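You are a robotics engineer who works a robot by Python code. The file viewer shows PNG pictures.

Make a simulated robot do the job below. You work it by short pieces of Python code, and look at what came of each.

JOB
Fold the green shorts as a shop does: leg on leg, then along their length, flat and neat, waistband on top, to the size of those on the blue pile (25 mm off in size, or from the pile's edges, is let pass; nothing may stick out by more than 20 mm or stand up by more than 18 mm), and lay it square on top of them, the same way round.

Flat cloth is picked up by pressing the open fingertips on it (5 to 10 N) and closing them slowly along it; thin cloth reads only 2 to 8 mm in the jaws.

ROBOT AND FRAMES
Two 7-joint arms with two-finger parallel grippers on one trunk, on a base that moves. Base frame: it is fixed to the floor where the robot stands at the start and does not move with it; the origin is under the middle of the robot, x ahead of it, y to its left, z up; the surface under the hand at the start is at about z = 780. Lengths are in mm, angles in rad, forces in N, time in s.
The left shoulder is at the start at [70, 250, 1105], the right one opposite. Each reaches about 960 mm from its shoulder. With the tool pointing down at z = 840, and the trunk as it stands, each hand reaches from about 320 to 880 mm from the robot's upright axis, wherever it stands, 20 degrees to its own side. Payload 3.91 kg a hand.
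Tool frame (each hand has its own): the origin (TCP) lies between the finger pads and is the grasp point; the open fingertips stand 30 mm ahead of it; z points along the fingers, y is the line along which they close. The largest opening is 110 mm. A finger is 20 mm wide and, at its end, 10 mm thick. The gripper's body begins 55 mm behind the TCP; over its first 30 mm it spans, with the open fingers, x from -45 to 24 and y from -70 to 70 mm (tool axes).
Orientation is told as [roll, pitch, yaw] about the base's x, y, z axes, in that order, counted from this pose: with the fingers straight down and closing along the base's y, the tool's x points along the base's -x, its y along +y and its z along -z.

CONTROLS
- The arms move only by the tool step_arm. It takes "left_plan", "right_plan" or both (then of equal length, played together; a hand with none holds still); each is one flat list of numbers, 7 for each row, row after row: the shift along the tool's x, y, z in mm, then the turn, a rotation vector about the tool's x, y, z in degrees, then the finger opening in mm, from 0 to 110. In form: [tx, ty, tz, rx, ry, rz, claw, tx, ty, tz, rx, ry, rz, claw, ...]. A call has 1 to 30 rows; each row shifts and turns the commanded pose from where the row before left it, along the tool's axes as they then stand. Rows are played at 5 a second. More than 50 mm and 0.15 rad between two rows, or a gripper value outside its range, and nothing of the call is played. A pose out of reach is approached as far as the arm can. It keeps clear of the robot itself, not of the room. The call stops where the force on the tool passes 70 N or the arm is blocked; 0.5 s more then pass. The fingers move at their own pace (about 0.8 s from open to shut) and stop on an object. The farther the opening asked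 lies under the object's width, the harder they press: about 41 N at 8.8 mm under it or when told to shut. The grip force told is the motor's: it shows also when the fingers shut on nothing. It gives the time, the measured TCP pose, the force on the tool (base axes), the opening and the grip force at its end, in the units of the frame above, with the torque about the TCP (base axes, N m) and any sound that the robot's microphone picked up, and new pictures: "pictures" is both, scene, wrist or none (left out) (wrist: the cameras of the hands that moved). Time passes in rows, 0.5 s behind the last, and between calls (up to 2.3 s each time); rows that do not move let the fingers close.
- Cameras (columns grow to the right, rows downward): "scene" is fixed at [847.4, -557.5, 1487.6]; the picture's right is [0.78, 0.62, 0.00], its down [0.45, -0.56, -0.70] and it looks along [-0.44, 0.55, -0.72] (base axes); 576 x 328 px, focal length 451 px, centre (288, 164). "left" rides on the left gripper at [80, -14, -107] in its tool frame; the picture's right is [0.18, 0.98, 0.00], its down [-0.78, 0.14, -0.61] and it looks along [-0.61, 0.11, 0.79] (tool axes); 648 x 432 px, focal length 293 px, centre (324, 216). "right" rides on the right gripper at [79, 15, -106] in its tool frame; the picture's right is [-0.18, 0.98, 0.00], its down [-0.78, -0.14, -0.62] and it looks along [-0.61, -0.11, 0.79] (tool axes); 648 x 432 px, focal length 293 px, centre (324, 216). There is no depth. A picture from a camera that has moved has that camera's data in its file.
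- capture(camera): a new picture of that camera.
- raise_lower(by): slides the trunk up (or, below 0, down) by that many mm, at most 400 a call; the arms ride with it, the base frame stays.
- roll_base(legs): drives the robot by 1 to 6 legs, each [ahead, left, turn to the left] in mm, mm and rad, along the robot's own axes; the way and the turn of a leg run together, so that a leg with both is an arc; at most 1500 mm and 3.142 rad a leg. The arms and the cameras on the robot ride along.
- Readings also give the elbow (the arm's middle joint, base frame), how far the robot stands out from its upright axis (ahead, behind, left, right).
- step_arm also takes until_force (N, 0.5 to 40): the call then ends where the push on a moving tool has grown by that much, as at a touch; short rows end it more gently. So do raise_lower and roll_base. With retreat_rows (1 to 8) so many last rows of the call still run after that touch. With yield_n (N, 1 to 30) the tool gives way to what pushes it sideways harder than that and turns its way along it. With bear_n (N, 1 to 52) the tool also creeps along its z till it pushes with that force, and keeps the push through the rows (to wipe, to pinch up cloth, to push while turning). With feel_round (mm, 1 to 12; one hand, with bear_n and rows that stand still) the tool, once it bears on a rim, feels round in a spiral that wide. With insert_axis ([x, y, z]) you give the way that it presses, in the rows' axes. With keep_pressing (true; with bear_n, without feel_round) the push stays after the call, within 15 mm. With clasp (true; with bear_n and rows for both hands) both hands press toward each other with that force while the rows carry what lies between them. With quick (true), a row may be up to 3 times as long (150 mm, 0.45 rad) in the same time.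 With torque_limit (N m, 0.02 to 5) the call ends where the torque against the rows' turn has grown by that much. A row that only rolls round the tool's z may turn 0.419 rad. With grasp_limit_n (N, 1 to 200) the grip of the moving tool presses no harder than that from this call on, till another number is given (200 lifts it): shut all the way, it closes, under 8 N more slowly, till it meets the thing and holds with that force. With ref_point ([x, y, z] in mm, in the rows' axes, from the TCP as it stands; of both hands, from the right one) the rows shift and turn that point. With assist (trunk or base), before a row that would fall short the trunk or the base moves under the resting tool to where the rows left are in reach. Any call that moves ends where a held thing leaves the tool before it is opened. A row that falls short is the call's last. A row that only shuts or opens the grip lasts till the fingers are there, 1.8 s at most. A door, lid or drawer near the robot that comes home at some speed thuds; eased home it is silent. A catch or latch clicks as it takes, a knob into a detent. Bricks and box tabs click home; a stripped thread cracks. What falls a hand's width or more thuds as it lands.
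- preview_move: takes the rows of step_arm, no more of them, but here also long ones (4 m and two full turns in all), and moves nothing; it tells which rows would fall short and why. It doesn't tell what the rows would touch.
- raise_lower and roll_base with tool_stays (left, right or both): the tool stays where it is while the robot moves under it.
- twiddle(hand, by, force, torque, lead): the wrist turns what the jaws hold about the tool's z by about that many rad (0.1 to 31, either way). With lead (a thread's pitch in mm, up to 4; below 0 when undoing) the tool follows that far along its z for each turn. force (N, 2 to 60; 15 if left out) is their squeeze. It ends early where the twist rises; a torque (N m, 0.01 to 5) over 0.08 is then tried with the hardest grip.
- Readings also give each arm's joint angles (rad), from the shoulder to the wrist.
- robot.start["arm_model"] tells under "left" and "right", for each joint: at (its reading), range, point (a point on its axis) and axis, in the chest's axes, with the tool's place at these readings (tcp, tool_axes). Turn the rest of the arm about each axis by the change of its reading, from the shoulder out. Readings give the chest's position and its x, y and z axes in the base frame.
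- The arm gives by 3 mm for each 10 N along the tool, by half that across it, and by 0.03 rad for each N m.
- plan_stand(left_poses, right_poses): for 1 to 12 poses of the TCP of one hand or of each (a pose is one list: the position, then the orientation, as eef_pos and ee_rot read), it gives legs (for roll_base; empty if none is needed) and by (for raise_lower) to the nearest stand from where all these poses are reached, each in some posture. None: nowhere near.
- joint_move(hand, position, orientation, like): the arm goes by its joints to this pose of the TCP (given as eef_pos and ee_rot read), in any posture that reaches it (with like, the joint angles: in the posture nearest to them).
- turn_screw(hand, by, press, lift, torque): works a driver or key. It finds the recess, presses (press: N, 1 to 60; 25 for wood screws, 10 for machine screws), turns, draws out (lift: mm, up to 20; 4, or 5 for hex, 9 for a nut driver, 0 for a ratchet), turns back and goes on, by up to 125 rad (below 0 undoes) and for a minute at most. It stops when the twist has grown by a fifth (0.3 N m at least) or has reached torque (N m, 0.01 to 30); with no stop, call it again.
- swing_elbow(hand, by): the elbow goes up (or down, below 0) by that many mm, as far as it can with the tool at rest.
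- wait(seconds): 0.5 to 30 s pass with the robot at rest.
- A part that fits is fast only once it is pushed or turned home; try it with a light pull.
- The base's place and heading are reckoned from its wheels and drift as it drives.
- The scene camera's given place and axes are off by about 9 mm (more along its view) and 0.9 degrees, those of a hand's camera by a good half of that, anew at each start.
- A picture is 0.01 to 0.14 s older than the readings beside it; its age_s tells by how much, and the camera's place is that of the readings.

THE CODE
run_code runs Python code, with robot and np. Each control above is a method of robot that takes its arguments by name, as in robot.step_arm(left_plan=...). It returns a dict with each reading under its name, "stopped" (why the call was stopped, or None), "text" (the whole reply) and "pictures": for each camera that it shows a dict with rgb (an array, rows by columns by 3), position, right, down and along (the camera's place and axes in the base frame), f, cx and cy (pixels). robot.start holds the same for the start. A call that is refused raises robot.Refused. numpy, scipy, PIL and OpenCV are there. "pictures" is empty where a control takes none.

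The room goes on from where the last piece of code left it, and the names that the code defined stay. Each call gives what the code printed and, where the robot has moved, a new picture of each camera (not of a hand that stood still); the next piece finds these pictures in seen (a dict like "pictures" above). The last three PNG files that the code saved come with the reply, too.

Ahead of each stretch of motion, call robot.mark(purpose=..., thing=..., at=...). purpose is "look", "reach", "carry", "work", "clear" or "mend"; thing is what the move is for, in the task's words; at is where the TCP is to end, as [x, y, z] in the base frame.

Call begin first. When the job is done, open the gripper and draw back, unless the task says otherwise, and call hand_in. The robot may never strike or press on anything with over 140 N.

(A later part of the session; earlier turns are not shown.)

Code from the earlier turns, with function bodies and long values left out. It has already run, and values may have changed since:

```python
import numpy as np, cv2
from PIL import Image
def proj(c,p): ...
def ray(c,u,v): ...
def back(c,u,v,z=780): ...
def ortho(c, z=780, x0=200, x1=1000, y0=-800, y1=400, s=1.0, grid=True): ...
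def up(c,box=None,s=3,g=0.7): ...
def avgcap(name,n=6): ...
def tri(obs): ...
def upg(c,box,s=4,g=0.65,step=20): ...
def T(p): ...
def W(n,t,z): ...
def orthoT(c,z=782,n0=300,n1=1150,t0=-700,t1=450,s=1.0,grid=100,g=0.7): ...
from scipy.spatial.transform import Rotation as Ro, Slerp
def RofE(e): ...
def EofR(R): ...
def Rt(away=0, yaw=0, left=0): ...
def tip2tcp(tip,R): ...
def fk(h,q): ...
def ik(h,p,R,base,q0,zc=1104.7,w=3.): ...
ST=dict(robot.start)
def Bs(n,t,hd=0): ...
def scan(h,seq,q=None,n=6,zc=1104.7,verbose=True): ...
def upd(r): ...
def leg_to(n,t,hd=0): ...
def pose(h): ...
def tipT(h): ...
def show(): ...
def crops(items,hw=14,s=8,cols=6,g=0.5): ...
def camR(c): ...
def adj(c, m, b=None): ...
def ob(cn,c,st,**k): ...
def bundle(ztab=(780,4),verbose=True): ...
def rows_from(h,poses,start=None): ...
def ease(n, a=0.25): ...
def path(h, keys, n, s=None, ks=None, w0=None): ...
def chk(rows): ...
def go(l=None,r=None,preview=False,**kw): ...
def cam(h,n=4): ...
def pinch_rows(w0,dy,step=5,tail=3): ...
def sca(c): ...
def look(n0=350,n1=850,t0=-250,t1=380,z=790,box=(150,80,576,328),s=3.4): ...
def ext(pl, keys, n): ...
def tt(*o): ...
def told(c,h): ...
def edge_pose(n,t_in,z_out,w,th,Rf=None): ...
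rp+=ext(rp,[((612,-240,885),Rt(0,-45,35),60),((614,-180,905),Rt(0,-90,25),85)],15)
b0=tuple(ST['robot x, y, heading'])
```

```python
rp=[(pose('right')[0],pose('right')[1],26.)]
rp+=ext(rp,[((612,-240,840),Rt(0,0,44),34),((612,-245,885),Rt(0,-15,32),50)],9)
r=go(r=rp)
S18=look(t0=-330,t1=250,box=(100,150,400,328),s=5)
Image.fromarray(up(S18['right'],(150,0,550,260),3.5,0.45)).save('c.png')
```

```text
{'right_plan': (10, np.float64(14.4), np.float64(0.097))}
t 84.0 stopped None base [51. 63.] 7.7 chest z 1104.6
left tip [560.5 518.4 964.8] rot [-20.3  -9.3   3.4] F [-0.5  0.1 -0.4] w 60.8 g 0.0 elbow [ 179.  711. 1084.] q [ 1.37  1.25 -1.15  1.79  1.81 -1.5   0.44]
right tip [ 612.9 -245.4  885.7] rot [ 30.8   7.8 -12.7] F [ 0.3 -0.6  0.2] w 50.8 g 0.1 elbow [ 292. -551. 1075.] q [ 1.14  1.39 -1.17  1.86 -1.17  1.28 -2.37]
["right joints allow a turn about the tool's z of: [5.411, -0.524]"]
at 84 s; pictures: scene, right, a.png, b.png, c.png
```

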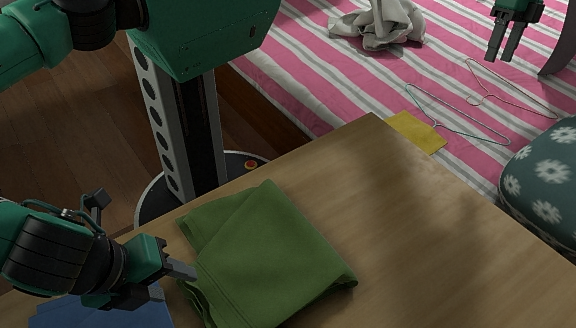

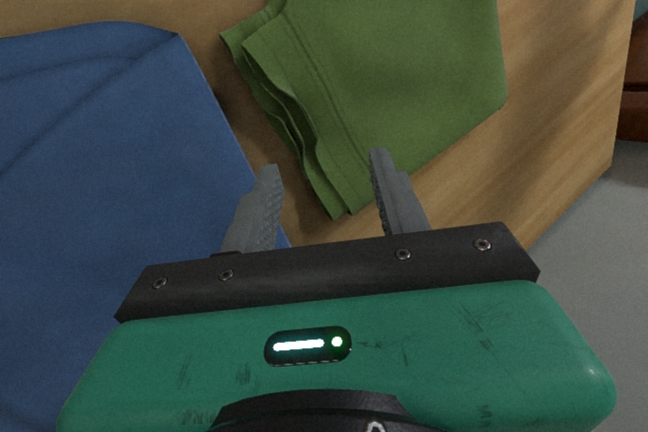

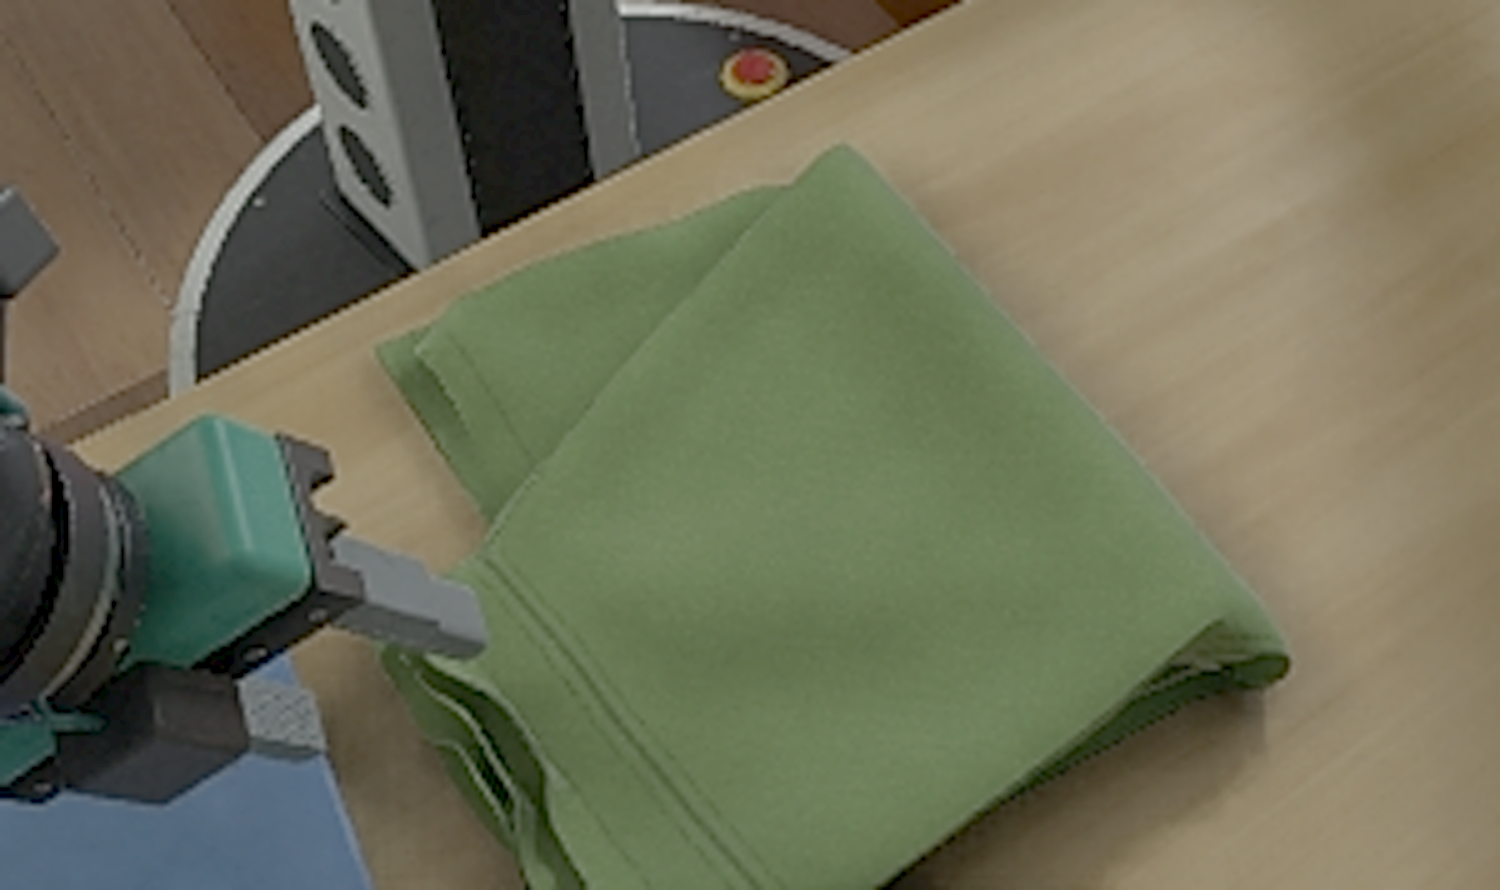

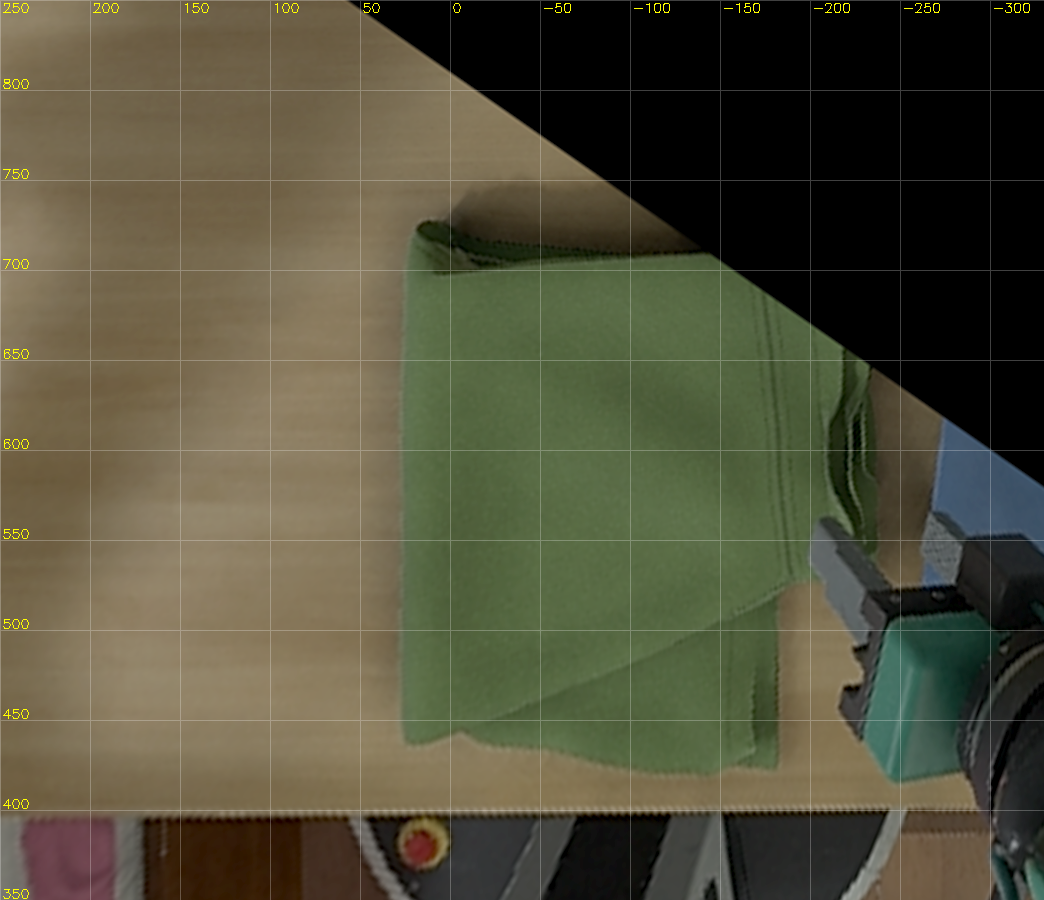

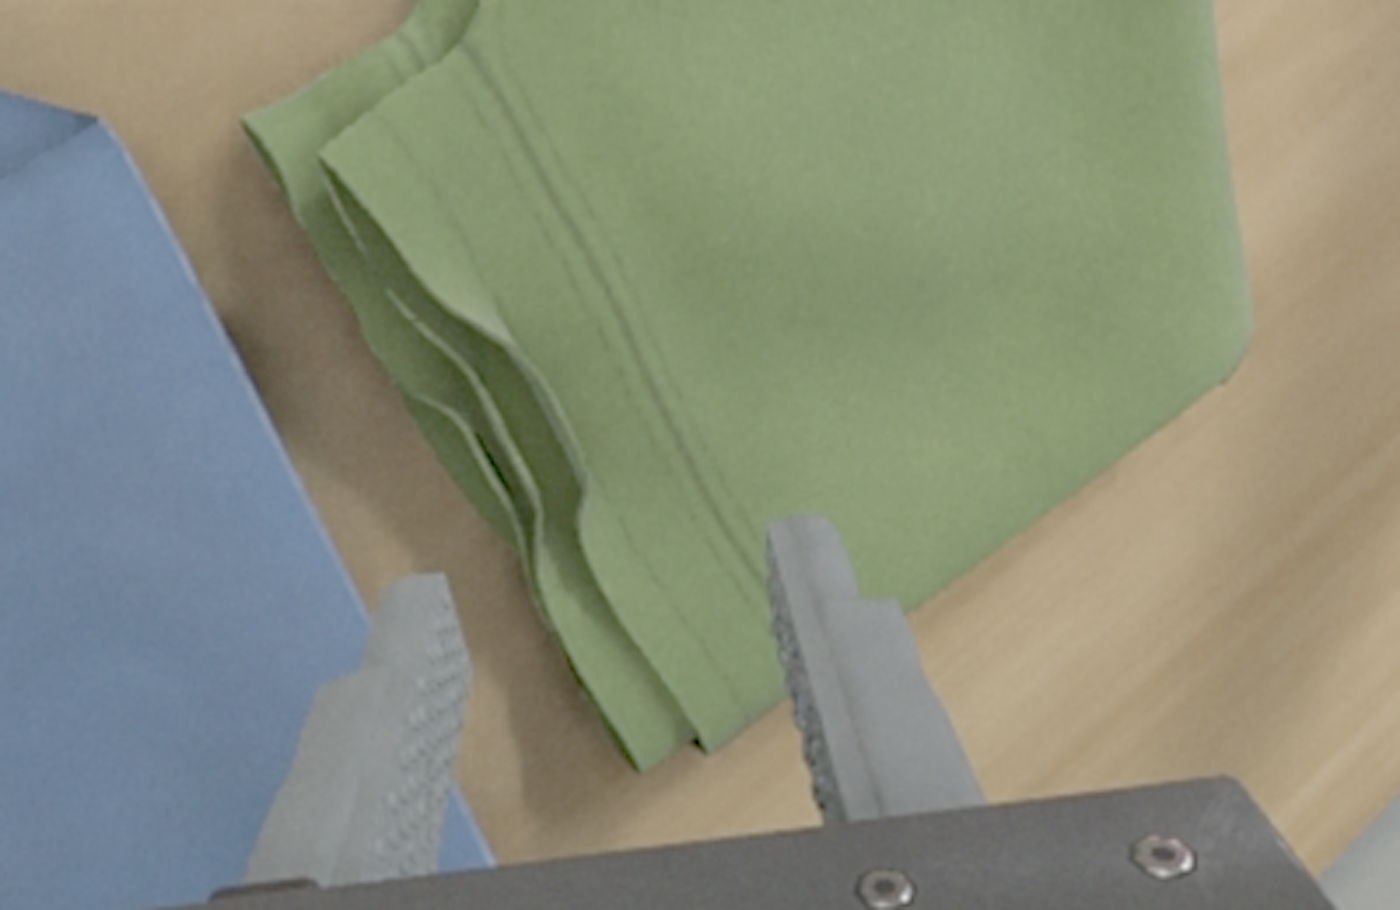

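```python
import time
def RP(tilt,yaw=0,away=0): return Ro.from_euler('z',np.radians(yaw)).as_matrix()@Rt(away,0,-tilt)
q0={'left':np.array([1.47,0.5,-1.4,1.5,1.5,-1.7,0.8]),'right':np.array([1.45,0.7,-1.4,1.6,-1.7,1.7,-2.0])}
FAR=[((705,-535,1045),RP(25,-8.4)),((730,-440,930),RP(35,-8.4)),((748,-308,824),RP(42,-8.4))]
NEAR=[((520,-507,1045),RP(25,-8.4,8)),((543,-412,930),RP(35,-8.4,8)),((560,-280,824),RP(42,-8.4,8))]
def ev(h,seq,b,zc):
    q=q0[h]; e=0; et=1e9; qs=[]
    for tip,R in seq:
        q,er,el,wr=ik(h,tip2tcp(tip,R),R,b,q,zc); e=max(e,er); et=min(et,el[1]); qs.append(q)
    return e,et,np.array(qs)
t0=time.time(); out=[]
for zc in(1200,1330):
  for hd in(-25,-40,-55):
    for bn,bt in((60,60),(130,60),(60,0),(130,0),(190,40)):
      b=Bs(bn,bt,hd)
      for name,(sl,sr) in {'Lfar':(FAR,NEAR),'Rfar':(NEAR,FAR)}.items():
        el,_,ql=ev('left',sl,b,zc)
        if el>3: continue
        er,et,qr=ev('right',sr,b,zc)
        print(zc,hd,bn,bt,name,round(el,1),round(er,1),'elbow t',round(et),'Lq2,q4 min',ql[:,1].min().round(2),ql[:,3].min().round(2),'Rq6',qr[:,5].round(2),'Rq4',qr[:,3].min().round(2),'Rq5',qr[:,4].min().round(2))
print(time.time()-t0)
```

```text
1200 -25 60 60 Rfar 0.1 8.5 elbow t -421 Lq2,q4 min -0.36 0.83 Rq6 [1.61 1.56 1.51] Rq4 0.14 Rq5 -2.08
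1200 -25 130 60 Rfar 0.1 0.1 elbow t -498 Lq2,q4 min -0.38 0.98 Rq6 [1.74 1.72 1.73] Rq4 0.88 Rq5 -2.15
1200 -25 60 0 Rfar 0.0 15.3 elbow t -481 Lq2,q4 min -0.18 1.16 Rq6 [1.72 1.67 1.62] Rq4 0.28 Rq5 -2.4
1200 -25 130 0 Lfar 0.3 0.0 elbow t -639 Lq2,q4 min -0.38 0.38 Rq6 [1.87 1.94 2.01] Rq4 1.75 Rq5 -2.21
1200 -25 130 0 Rfar 0.0 0.1 elbow t -548 Lq2,q4 min -0.22 1.28 Rq6 [1.8  1.78 1.77] Rq4 0.84 Rq5 -2.13
1200 -25 190 40 Rfar 0.1 0.0 elbow t -554 Lq2,q4 min -0.37 1.17 Rq6 [1.81 1.81 1.84] Rq4 1.2 Rq5 -2.15
1200 -40 60 60 Rfar 0.0 79.0 elbow t -365 Lq2,q4 min 0.04 1.2 Rq6 [1.46 1.47 1.56] Rq4 0.25 Rq5 -2.51
1200 -40 130 60 Lfar 0.1 0.0 elbow t -554 Lq2,q4 min -0.08 0.59 Rq6 [1.72 1.78 1.88] Rq4 1.58 Rq5 -2.3
1200 -40 130 60 Rfar 0.0 22.9 elbow t -407 Lq2,q4 min -0.02 1.3 Rq6 [1.53 1.5  1.67] Rq4 0.58 Rq5 -2.51
1200 -40 60 0 Lfar 0.1 0.0 elbow t -574 Lq2,q4 min 0.1 0.7 Rq6 [1.73 1.76 1.81] Rq4 1.27 Rq5 -2.22
1200 -40 60 0 Rfar 0.0 93.2 elbow t -394 Lq2,q4 min 0.18 1.45 Rq6 [1.52 1.57 1.63] Rq4 0.39 Rq5 -2.51
1200 -40 130 0 Lfar 0.0 0.0 elbow t -603 Lq2,q4 min 0.15 0.99 Rq6 [1.78 1.84 1.92] Rq4 1.55 Rq5 -2.24
1200 -40 130 0 Rfar 0.1 39.0 elbow t -470 Lq2,q4 min 0.1 1.55 Rq6 [1.7  1.66 1.75] Rq4 0.72 Rq5 -2.53
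1200 -40 190 40 Lfar 0.0 0.0 elbow t -587 Lq2,q4 min 0.03 0.95 Rq6 [1.78 1.86 1.99] Rq4 1.77 Rq5 -2.31
1200 -40 190 40 Rfar 0.1 0.1 elbow t -494 Lq2,q4 min -0.05 1.44 Rq6 [1.73 1.71 1.72] Rq4 0.84 Rq5 -2.15
1200 -55 60 60 Lfar 0.0 3.5 elbow t -461 Lq2,q4 min 0.39 0.84 Rq6 [1.58 1.59 1.81] Rq4 1.05 Rq5 -2.75
1200 -55 60 60 Rfar 0.1 165.6 elbow t -337 Lq2,q4 min 0.41 1.5 Rq6 [1.37 1.44 1.5 ] Rq4 0.47 Rq5 -2.61
1200 -55 130 60 Lfar 0.0 0.0 elbow t -500 Lq2,q4 min 0.41 1.08 Rq6 [1.63 1.67 1.76] Rq4 1.36 Rq5 -2.28
1200 -55 130 60 Rfar 0.1 109.5 elbow t -350 Lq2,q4 min 0.33 1.58 Rq6 [1.42 1.55 1.62] Rq4 0.54 Rq5 -2.62
1200 -55 60 0 Lfar 0.0 28.7 elbow t -513 Lq2,q4 min 0.57 1.13 Rq6 [1.64 1.65 1.89] Rq4 1.17 Rq5 -2.82
1200 -55 60 0 Rfar 0.1 181.8 elbow t -397 Lq2,q4 min 0.54 1.71 Rq6 [1.47 1.51 1.55] Rq4 0.54 Rq5 -2.62
1200 -55 130 0 Lfar 0.0 0.0 elbow t -551 Lq2,q4 min 0.57 1.33 Rq6 [1.69 1.73 1.83] Rq4 1.34 Rq5 -2.28
1200 -55 130 0 Rfar 0.1 127.5 elbow t -396 Lq2,q4 min 0.44 1.79 Rq6 [1.53 1.62 1.68] Rq4 0.54 Rq5 -2.64
1200 -55 190 40 Lfar 0.0 0.0 elbow t -540 Lq2,q4 min 0.45 1.31 Rq6 [1.69 1.75 1.86] Rq4 1.59 Rq5 -2.3
1200 -55 190 40 Rfar 0.1 67.9 elbow t -398 Lq2,q4 min 0.27 1.69 Rq6 [1.51 1.66 1.76] Rq4 0.69 Rq5 -2.65
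1330 -25 60 60 Rfar 0.1 46.8 elbow t -418 Lq2,q4 min -0.36 0.8 Rq6 [1.5  1.37 1.32] Rq4 0.1 Rq5 -2.2
1330 -25 130 60 Rfar 0.1 0.1 elbow t -495 Lq2,q4 min -0.38 0.96 Rq6 [1.57 1.55 1.48] Rq4 0.4 Rq5 -2.23
1330 -25 60 0 Rfar 0.0 51.7 elbow t -476 Lq2,q4 min -0.17 1.14 Rq6 [1.56 1.46 1.42] Rq4 0.21 Rq5 -2.51
1330 -25 130 0 Lfar 0.8 0.0 elbow t -637 Lq2,q4 min -0.4 0.32 Rq6 [1.68 1.78 1.86] Rq4 1.5 Rq5 -2.44
1330 -25 130 0 Rfar 0.1 0.3 elbow t -545 Lq2,q4 min -0.21 1.26 Rq6 [1.63 1.61 1.5 ] Rq4 0.29 Rq5 -2.22
1330 -25 190 40 Rfar 0.1 0.0 elbow t -552 Lq2,q4 min -0.36 1.15 Rq6 [1.64 1.64 1.64] Rq4 0.9 Rq5 -2.26
1330 -40 60 60 Rfar 0.1 109.1 elbow t -351 Lq2,q4 min 0.04 1.18 Rq6 [1.31 1.31 1.37] Rq4 0.2 Rq5 -2.65
1330 -40 130 60 Lfar 0.1 0.0 elbow t -552 Lq2,q4 min -0.09 0.55 Rq6 [1.56 1.63 1.71] Rq4 1.33 Rq5 -2.47
1330 -40 130 60 Rfar 0.1 54.3 elbow t -403 Lq2,q4 min -0.02 1.28 Rq6 [1.49 1.37 1.46] Rq4 0.23 Rq5 -2.67
1330 -40 60 0 Lfar 0.1 0.0 elbow t -572 Lq2,q4 min 0.08 0.67 Rq6 [1.58 1.62 1.64] Rq4 0.98 Rq5 -2.38
1330 -40 60 0 Rfar 0.1 120.2 elbow t -377 Lq2,q4 min 0.18 1.43 Rq6 [1.38 1.4  1.44] Rq4 0.33 Rq5 -2.67
1330 -40 130 0 Lfar 0.0 0.0 elbow t -602 Lq2,q4 min 0.14 0.96 Rq6 [1.62 1.7  1.76] Rq4 1.29 Rq5 -2.42
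1330 -40 130 0 Rfar 0.1 66.6 elbow t -465 Lq2,q4 min 0.11 1.53 Rq6 [1.55 1.47 1.55] Rq4 0.42 Rq5 -2.7
1330 -40 190 40 Lfar 0.0 0.0 elbow t -586 Lq2,q4 min 0.03 0.93 Rq6 [1.61 1.72 1.82] Rq4 1.53 Rq5 -2.51
1330 -40 190 40 Rfar 0.1 11.8 elbow t -491 Lq2,q4 min -0.04 1.42 Rq6 [1.57 1.55 1.58] Rq4 0.52 Rq5 -2.69
1330 -55 60 60 Lfar 0.0 22.1 elbow t -459 Lq2,q4 min 0.38 0.82 Rq6 [1.44 1.44 1.57] Rq4 0.86 Rq5 -2.86
1330 -55 60 60 Rfar 0.1 186.6 elbow t -337 Lq2,q4 min 0.41 1.48 Rq6 [1.26 1.3  1.34] Rq4 0.43 Rq5 -2.79
1330 -55 130 60 Lfar 0.0 0.0 elbow t -498 Lq2,q4 min 0.41 1.06 Rq6 [1.48 1.53 1.59] Rq4 1.09 Rq5 -2.45
1330 -55 130 60 Rfar 0.1 130.4 elbow t -340 Lq2,q4 min 0.33 1.56 Rq6 [1.29 1.4  1.44] Rq4 0.44 Rq5 -2.82
1330 -55 60 0 Lfar 0.1 41.8 elbow t -510 Lq2,q4 min 0.57 1.11 Rq6 [1.5  1.51 1.64] Rq4 0.97 Rq5 -2.86
1330 -55 60 0 Rfar 0.1 199.3 elbow t -396 Lq2,q4 min 0.54 1.69 Rq6 [1.37 1.38 1.39] Rq4 0.51 Rq5 -2.83
1330 -55 130 0 Lfar 0.1 0.1 elbow t -549 Lq2,q4 min 0.57 1.31 Rq6 [1.55 1.6  1.71] Rq4 1.07 Rq5 -2.63
1330 -55 130 0 Rfar 0.1 144.2 elbow t -396 Lq2,q4 min 0.45 1.77 Rq6 [1.45 1.48 1.51] Rq4 0.5 Rq5 -2.86
1330 -55 190 40 Lfar 0.0 0.0 elbow t -539 Lq2,q4 min 0.45 1.29 Rq6 [1.54 1.62 1.71] Rq4 1.34 Rq5 -2.5
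1330 -55 190 40 Rfar 0.1 87.1 elbow t -386 Lq2,q4 min 0.28 1.67 Rq6 [1.38 1.51 1.56] Rq4 0.57 Rq5 -2.86
5.740178108215332
at 84 s; pictures: none, as the robot has not moved
```

```python
RfL=lambda th: Rt(6,0,-th); RfR=lambda th: Rt(0,0,-th)
pL,RL,_=edge_pose(487,-20,840,54,13,RfL); pR,RR,_=edge_pose(672,-20,840,54,13,RfR)
tl=T(pL+30*RL[:,2]); tr=T(pR+30*RR[:,2]); print(tl,tr)
lp=path('left',[((495,200,915),Rt(8,0,-16),56),(tl,RL,54)],17)
rp=path('right',[((660,-110,895),Rt(0,-5,8),54),(tr,RR,54)],17)
go(lp,rp,preview=True)
b0=tuple(ST['robot x, y, heading'])
scan('left',[(tipT('left'),pose('left')[1],b0),(tl,RL,b0),((487,-10,790),RfL(30),b0),((495,-130,950),RfL(25),b0)],q=np.array(ST['left_joint angles']))
scan('right',[(tipT('right'),pose('right')[1],b0),(tr,RR,b0),((672,-10,790),RfR(30),b0),((672,-130,950),RfR(25),b0)],q=np.array(ST['right_joint angles']))
```

```text
[487.           6.30799175 847.19843374] [672.           6.30799175 847.19843374]
{'left_plan': (17, np.float64(38.8), np.float64(0.012)), 'right_plan': (17, np.float64(21.4), np.float64(0.06))}
every row is in reach
left [560.47739986 518.39583904 964.82863541] [ 1.36  1.25 -1.15  1.78  1.8  -1.51  0.43] 0.0 [ 181.  708. 1083.] [ 523.  593. 1168.]
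left [487.           6.30799175 847.19843374] [ 1.32  0.18 -1.47  1.97  1.25 -1.49  1.63] 0.0 [ 464.  423. 1011.] [ 464.   56. 1060.]
left (487, -10, 790) [ 1.12  0.3  -1.48  1.99  1.08 -1.17  1.55] 0.0 [423. 465. 939.] [464.  99. 979.]
left (495, -130, 950) [ 1.4  -0.09 -1.32  1.75  1.31 -1.44  1.67] 0.0 [ 485.  318. 1045.] [ 472.  -37. 1148.]
right [ 612.89240624 -245.43131344  885.67582339] [ 1.14  1.38 -1.17  1.86 -1.18  1.28 -2.36] 0.0 [ 295. -551. 1074.] [ 613. -361. 1073.]
right [672.           6.30799175 847.19843374] [ 1.43  0.47 -1.5   1.59 -1.76  1.8  -1.9 ] 0.0 [ 537. -289. 1058.] [ 672.   56. 1062.]
right (672, -10, 790) [ 1.41  0.35 -1.66  1.47 -1.86  1.91 -1.88] 0.0 [ 546. -243. 1042.] [672. 100. 980.]
right (672, -130, 950) [ 1.65  0.68 -1.58  1.71 -1.68  2.01 -2.03] 0.0 [ 506. -368. 1133.] [ 672.  -37. 1149.]
at 84 s; pictures: scene
```

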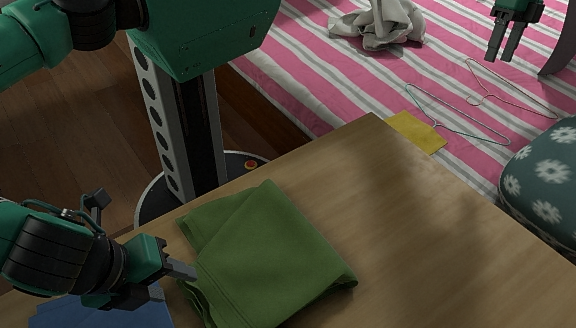

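```python
robot.mark(purpose='reach',thing='fold of the folded green shorts',at=[float(v) for v in edge_pose(672,-20,782,54,13,RfR)[0]])
r=go(lp,rp)
S19={k:avgcap(k,6) for k in ['scene','left','right']}
a=orthoT(told(S19['left'],'left'),797,400,800,-120,100,2.5,20,0.5); b=orthoT(told(S19['right'],'right'),797,400,800,-120,100,2.5,20,0.5)
Image.fromarray(np.hstack([a,b])).save('a.png')
Image.fromarray(np.vstack([up(S19['left'],(0,0,648,260),2,0.45),up(S19['right'],(0,0,648,260),2,0.45)])).save('b.png')
```

```text
{'left_plan': (17, np.float64(38.8), np.float64(0.012)), 'right_plan': (17, np.float64(21.4), np.float64(0.06))}
t 88.6 stopped None base [51. 63.] 7.7 chest z 1105.7
left tip [487.5   7.  848.3] rot [-13.3  -6.    1.4] F [-0.6  0.  -0.5] w 54.8 g 0.2 elbow [ 467.  425. 1018.] q [ 1.34  0.18 -1.48  1.98  1.25 -1.48  1.65]
right tip [671.8   6.5 847.5] rot [-12.7   0.    0.1] F [-0.3 -0.1  0.4] w 54.0 g 0.0 elbow [ 537. -292. 1071.] q [ 1.47  0.48 -1.54  1.61 -1.73  1.77 -1.88]
["left joints allow a turn about the tool's z of: [4.712, -1.571]", "right joints allow a turn about the tool's z of: [4.887, -1.047]"]
at 89 s; pictures: scene, right, left, a.png, b.png
```

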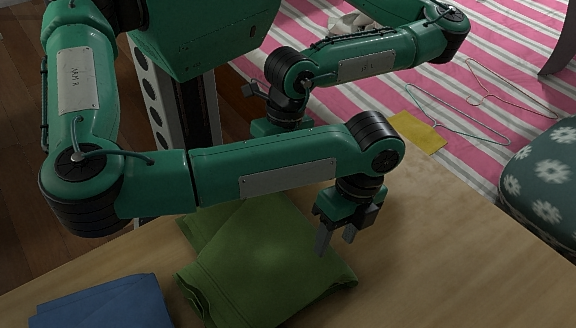

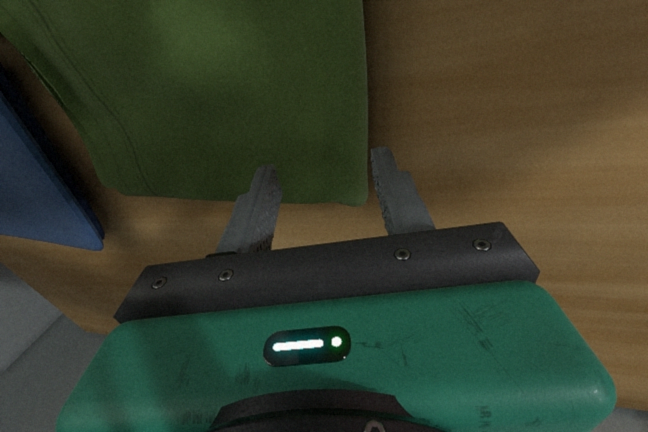

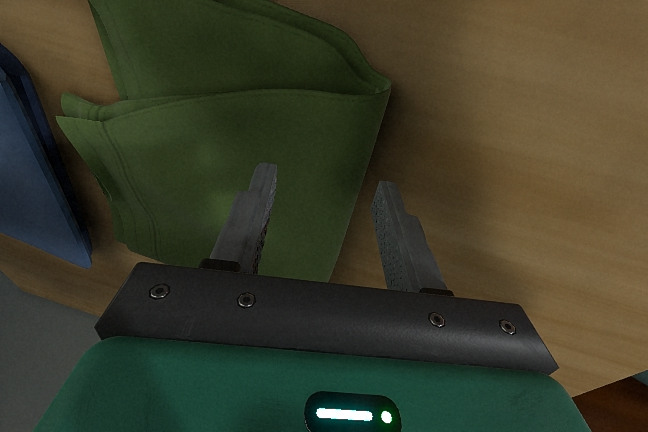

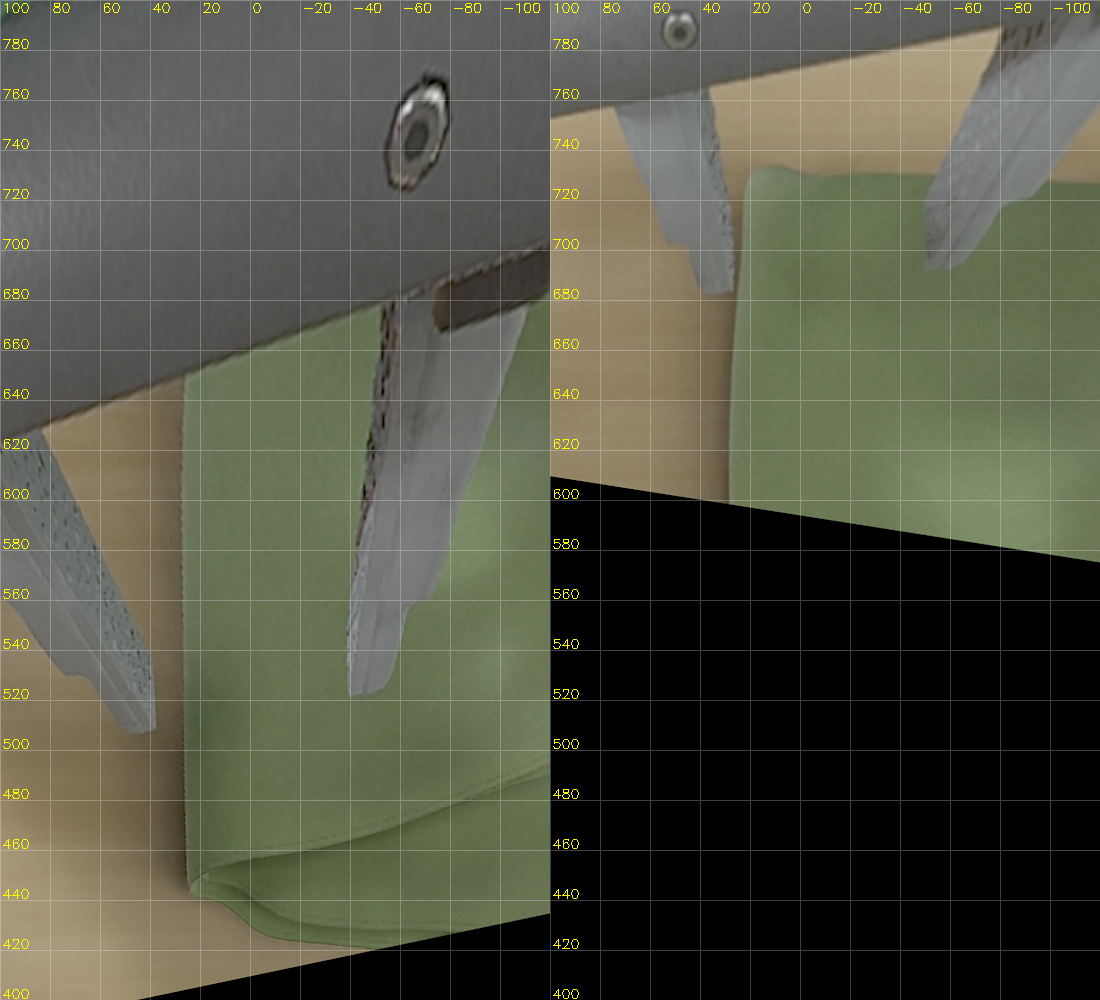

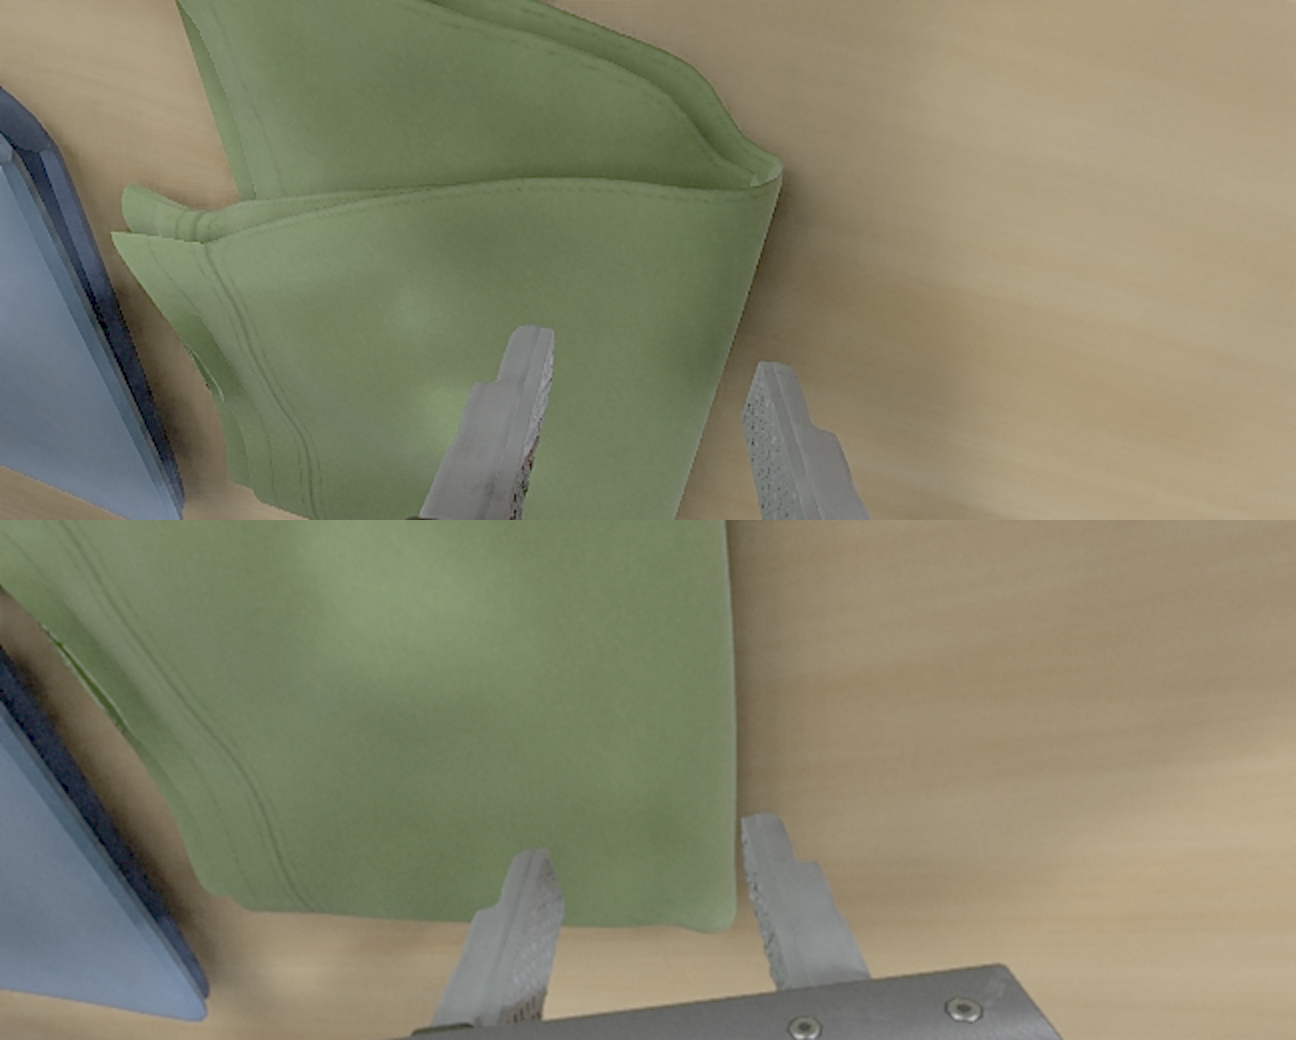

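```python
def tgt(n,ti,zo,w,th,Rf):
    p,R,w=edge_pose(n,ti,zo,w,th,Rf); return (T(p+30*R[:,2]),R,w)
lp=path('left',[tgt(490,-16,789,54,13,RfL)],5,w0=54); rp=path('right',[tgt(679,-17,789,54,13,RfR)],5,w0=54)
r=go(lp,rp)
Z0={h:(np.array(ST[h+'_force']),np.array(ST[h+'_wrist_torque'])) for h in('left','right')}
def loads():
    for h in Z0:
        F=T(np.array(ST[h+'_force'])-Z0[h][0]); Q=T(np.array(ST[h+'_wrist_torque'])-Z0[h][1]); p,R=pose(h); w=ST[h+'_width']
        print(h,'dF',F.round(1),'dTq',Q.round(2),'outer',T(p+R@[0,w/2+5,30]).round(1),'inner',T(p+R@[0,-w/2,30]).round(1),'lever',round(1000*(Q[0]-0.032*F[1])/max(F[2],.1)))
if not ST['stopped']:
    still=[0,0,0,0,0,0,54]*9
    r=upd(robot.step_arm(left_plan=still,right_plan=still,bear_n=8,keep_pressing=True)); show(); loads()
def close_up():
    c1=avgcap('left',4); c2=avgcap('right',4)
    Image.fromarray(np.hstack([up(c1,(180,30,460,280),3,0.45),up(c2,(180,30,460,280),3,0.45)])).save('a.png')
close_up()
```

```text
{'left_plan': (5, np.float64(12.7), np.float64(0.001)), 'right_plan': (5, np.float64(12.7), np.float64(0.001))}
t 90.1 stopped None base [51. 63.] 7.7 chest z 1104.2
left tip [489.7  10.9 795.4] rot [-12.9  -5.5   1.3] F [-0.3 -0.1 -0.2] w 54.8 g 0.0 elbow [458. 429. 993.] q [ 1.28  0.2  -1.56  1.95  1.18 -1.42  1.63]
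right tip [679.    9.8 796. ] rot [-13.4   0.    0.1] F [-0.6 -0.1  0.7] w 54.0 g 0.1 elbow [ 538. -282. 1047.] q [ 1.41  0.45 -1.58  1.56 -1.79  1.71 -1.9 ]
["left joints allow a turn about the tool's z of: [4.712, -1.745]", "right joints allow a turn about the tool's z of: [5.061, -1.047]"]
t 92.0 stopped None base [51. 63.] 7.7 chest z 1104.2
left tip [490.6   9.  790. ] rot [-12.6  -5.7   1.3] F [0.4 0.5 8.6] w 54.8 g 0.0 elbow [459. 427. 990.] q [ 1.28  0.19 -1.57  1.94  1.17 -1.41  1.62]
right tip [678.8   8.6 790.1] rot [-13.   -0.    0.1] F [-1.4  0.6  8. ] w 53.6 g 0.0 elbow [ 537. -284. 1043.] q [ 1.4   0.46 -1.59  1.56 -1.8   1.69 -1.91]
left dF [0.7 0.6 8.8] dTq [ 0.22  0.01 -0.05] outer [490.6  40.6 782.9] inner [490.6 -17.7 795.9] lever 22
right dF [-0.8  0.7  7.3] dTq [0.14 0.05 0.03] outer [678.7  39.6 782.9] inner [678.8 -17.5 796.1] lever 16
at 92 s; pictures: scene, right, left, a.png
```

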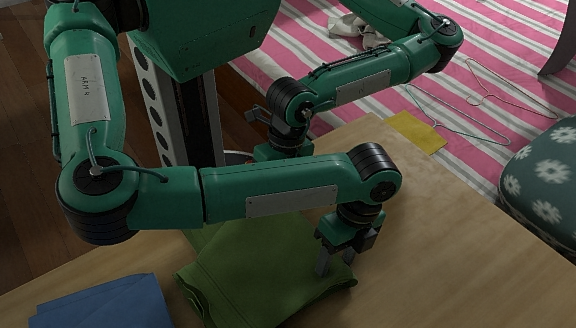

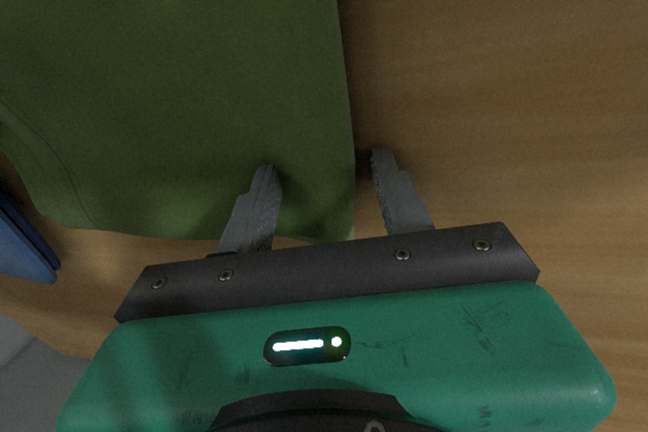

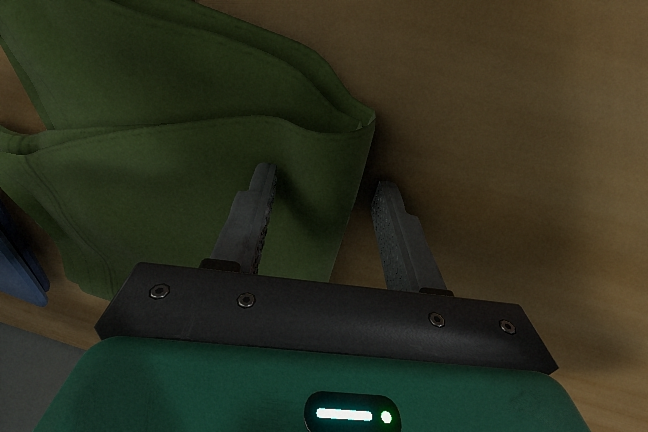

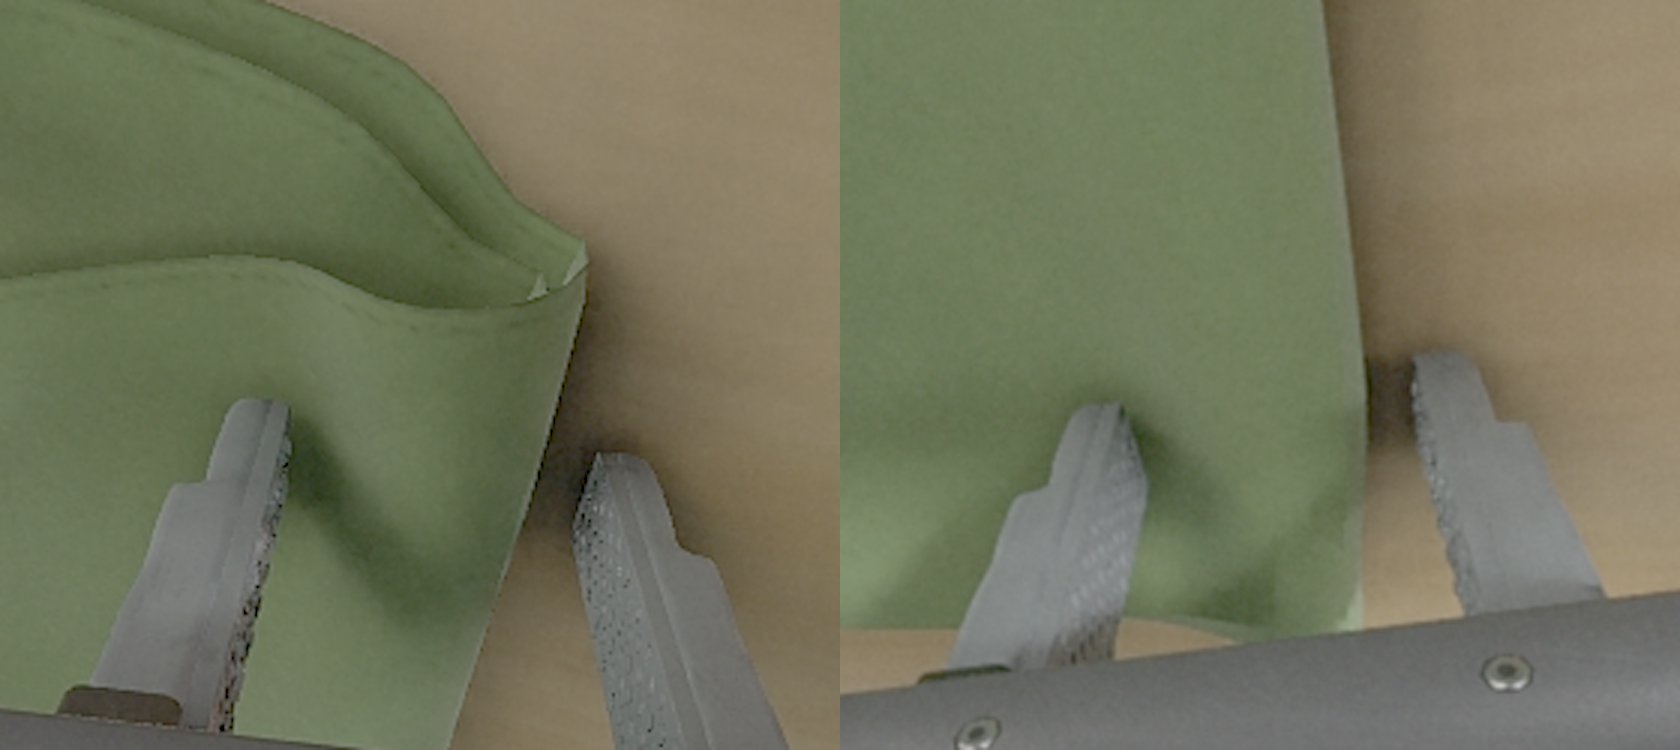

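```python
def scoop(sched,tail=0):
    out={}
    for h,Rf in(('left',RfL),('right',RfR)):
        ps=[edge_pose(500,-17,782,w,th,Rf) for w,th in sched]
        out[h+'_plan']=rows_from(h,ps[1:],start=ps[0][:2])+[0,0,0,0,0,0,0]*tail
    return out
robot.mark(purpose='work',thing='pinch up the fold of the green shorts',at=[float(v) for v in edge_pose(679,-17,783,18,28,RfR)[0]])
r=upd(robot.step_arm(**scoop([(54,13),(49,13.2),(44,14.5),(39,16.2),(34,18.4),(29,21.2)]),bear_n=8,keep_pressing=True)); show(); loads(); close_up()
```

```text
t 93.5 stopped None base [51. 63.] 7.7 chest z 1104.3
left tip [ 4.908e+02 -3.000e-01  7.906e+02] rot [-20.7  -5.8   2.2] F [0.1 7.1 8. ] w 29.2 g 2.2 elbow [447. 444. 971.] q [ 1.22  0.24 -1.53  1.97  1.13 -1.3   1.61]
right tip [ 6.787e+02 -7.000e-01  7.910e+02] rot [-21.1  -0.1   0. ] F [-2.3  7.1  8. ] w 28.8 g 2.1 elbow [ 542. -265. 1050.] q [ 1.43  0.41 -1.64  1.52 -1.81  1.78 -1.89]
left dF [0.4 7.2 8.2] dTq [ 0.4   0.03 -0.03] outer [490.8  18.  783.7] inner [490.8 -14.  795.7] lever 20
right dF [-1.7  7.2  7.3] dTq [0.28 0.05 0.03] outer [678.7  17.4 784. ] inner [678.6 -14.2 796.2] lever 6
at 94 s; pictures: scene, right, left, a.png
```

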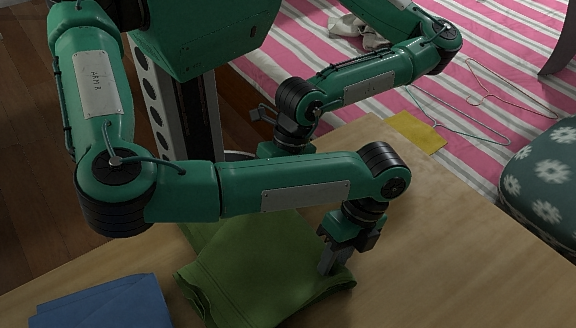

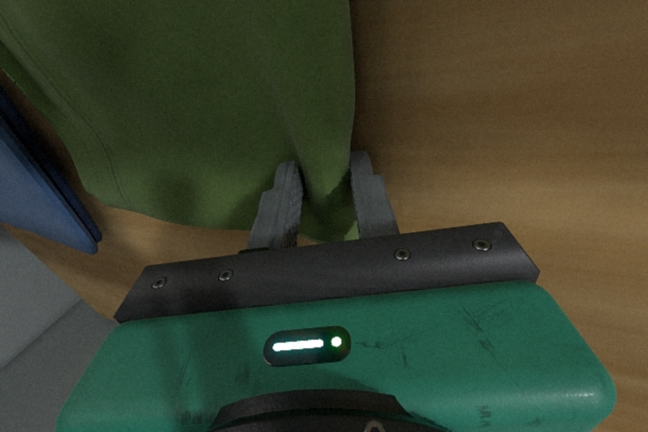

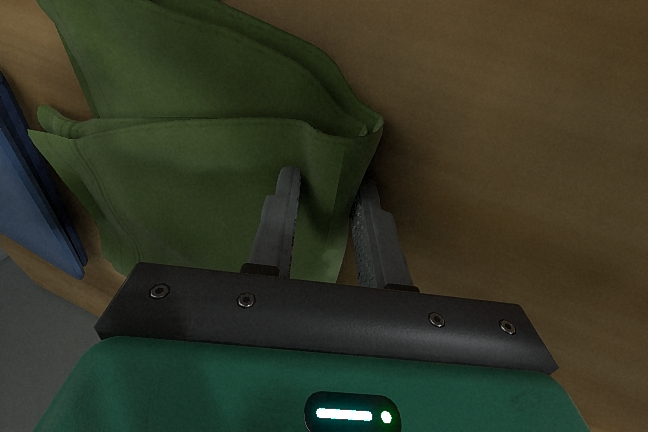

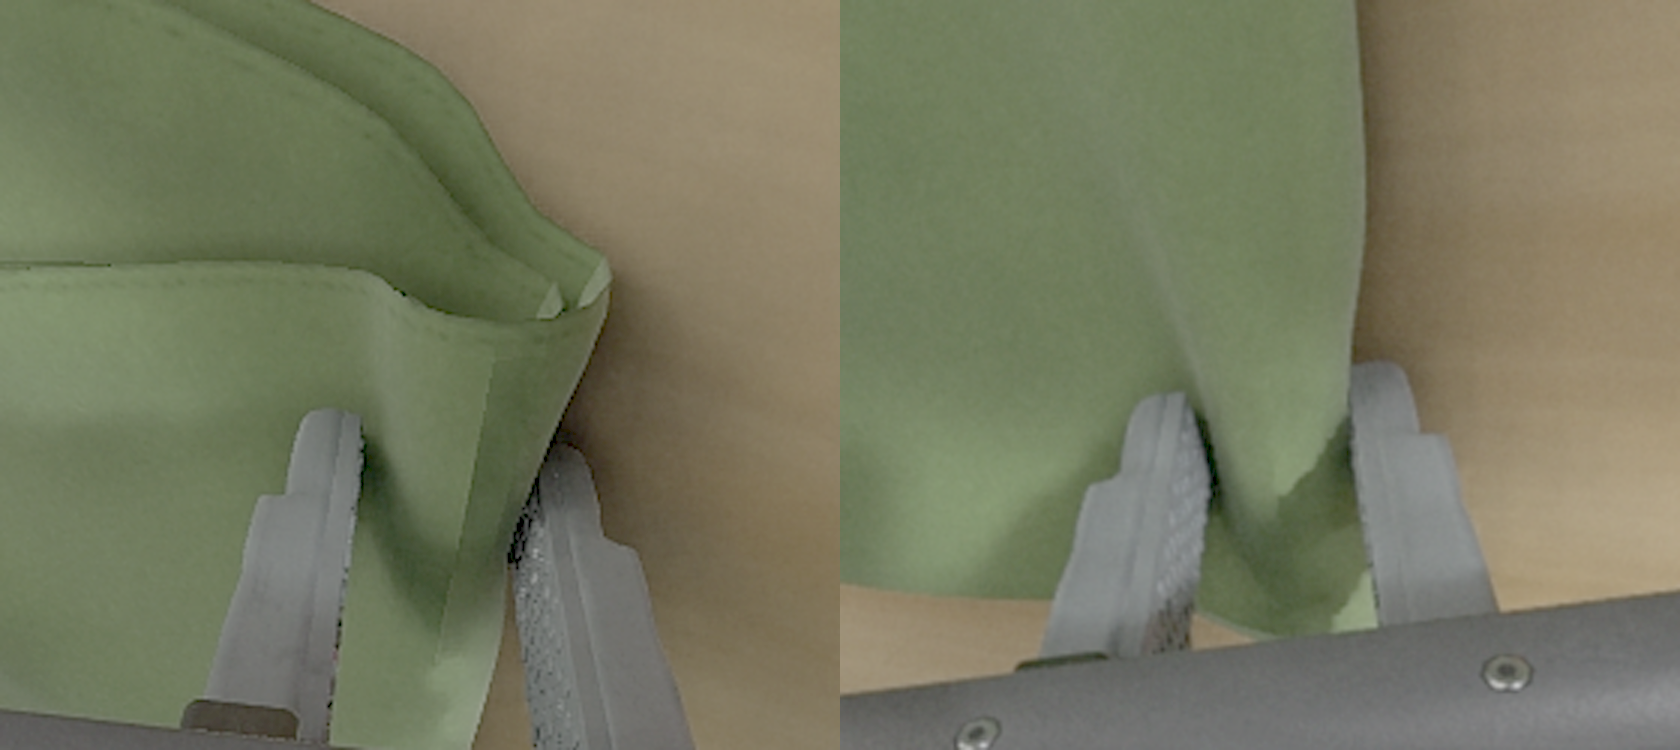

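```python
r=upd(robot.step_arm(**scoop([(29,21.2),(24,24.5),(19,28)],tail=2),bear_n=6)); show(); loads(); close_up()
```

```text
t 94.9 stopped None base [51. 63.] 7.7 chest z 1104.1
left tip [491.   -7.7 790.5] rot [-28.3  -5.2   3. ] F [0.9 2.3 5.7] w 8.8 g 34.3 elbow [433. 462. 952.] q [ 1.16  0.29 -1.5   1.99  1.1  -1.19  1.57]
right tip [679.   -8.4 792.6] rot [-28.7  -0.   -0.1] F [-2.7  0.5  7.9] w 9.6 g 41.2 elbow [ 547. -245. 1054.] q [ 1.44  0.36 -1.69  1.47 -1.83  1.87 -1.88]
left dF [1.2 2.4 5.9] dTq [-0.07 -0.05  0.05] outer [4.910e+02 5.000e-01 7.861e+02] inner [491.  -11.6 792.6] lever -25
right dF [-2.1  0.5  7.2] dTq [-0.19  0.06  0.03] outer [6.790e+02 2.000e-01 7.879e+02] inner [679.  -12.6 794.9] lever -29
at 95 s; pictures: scene, right, left, a.png
```

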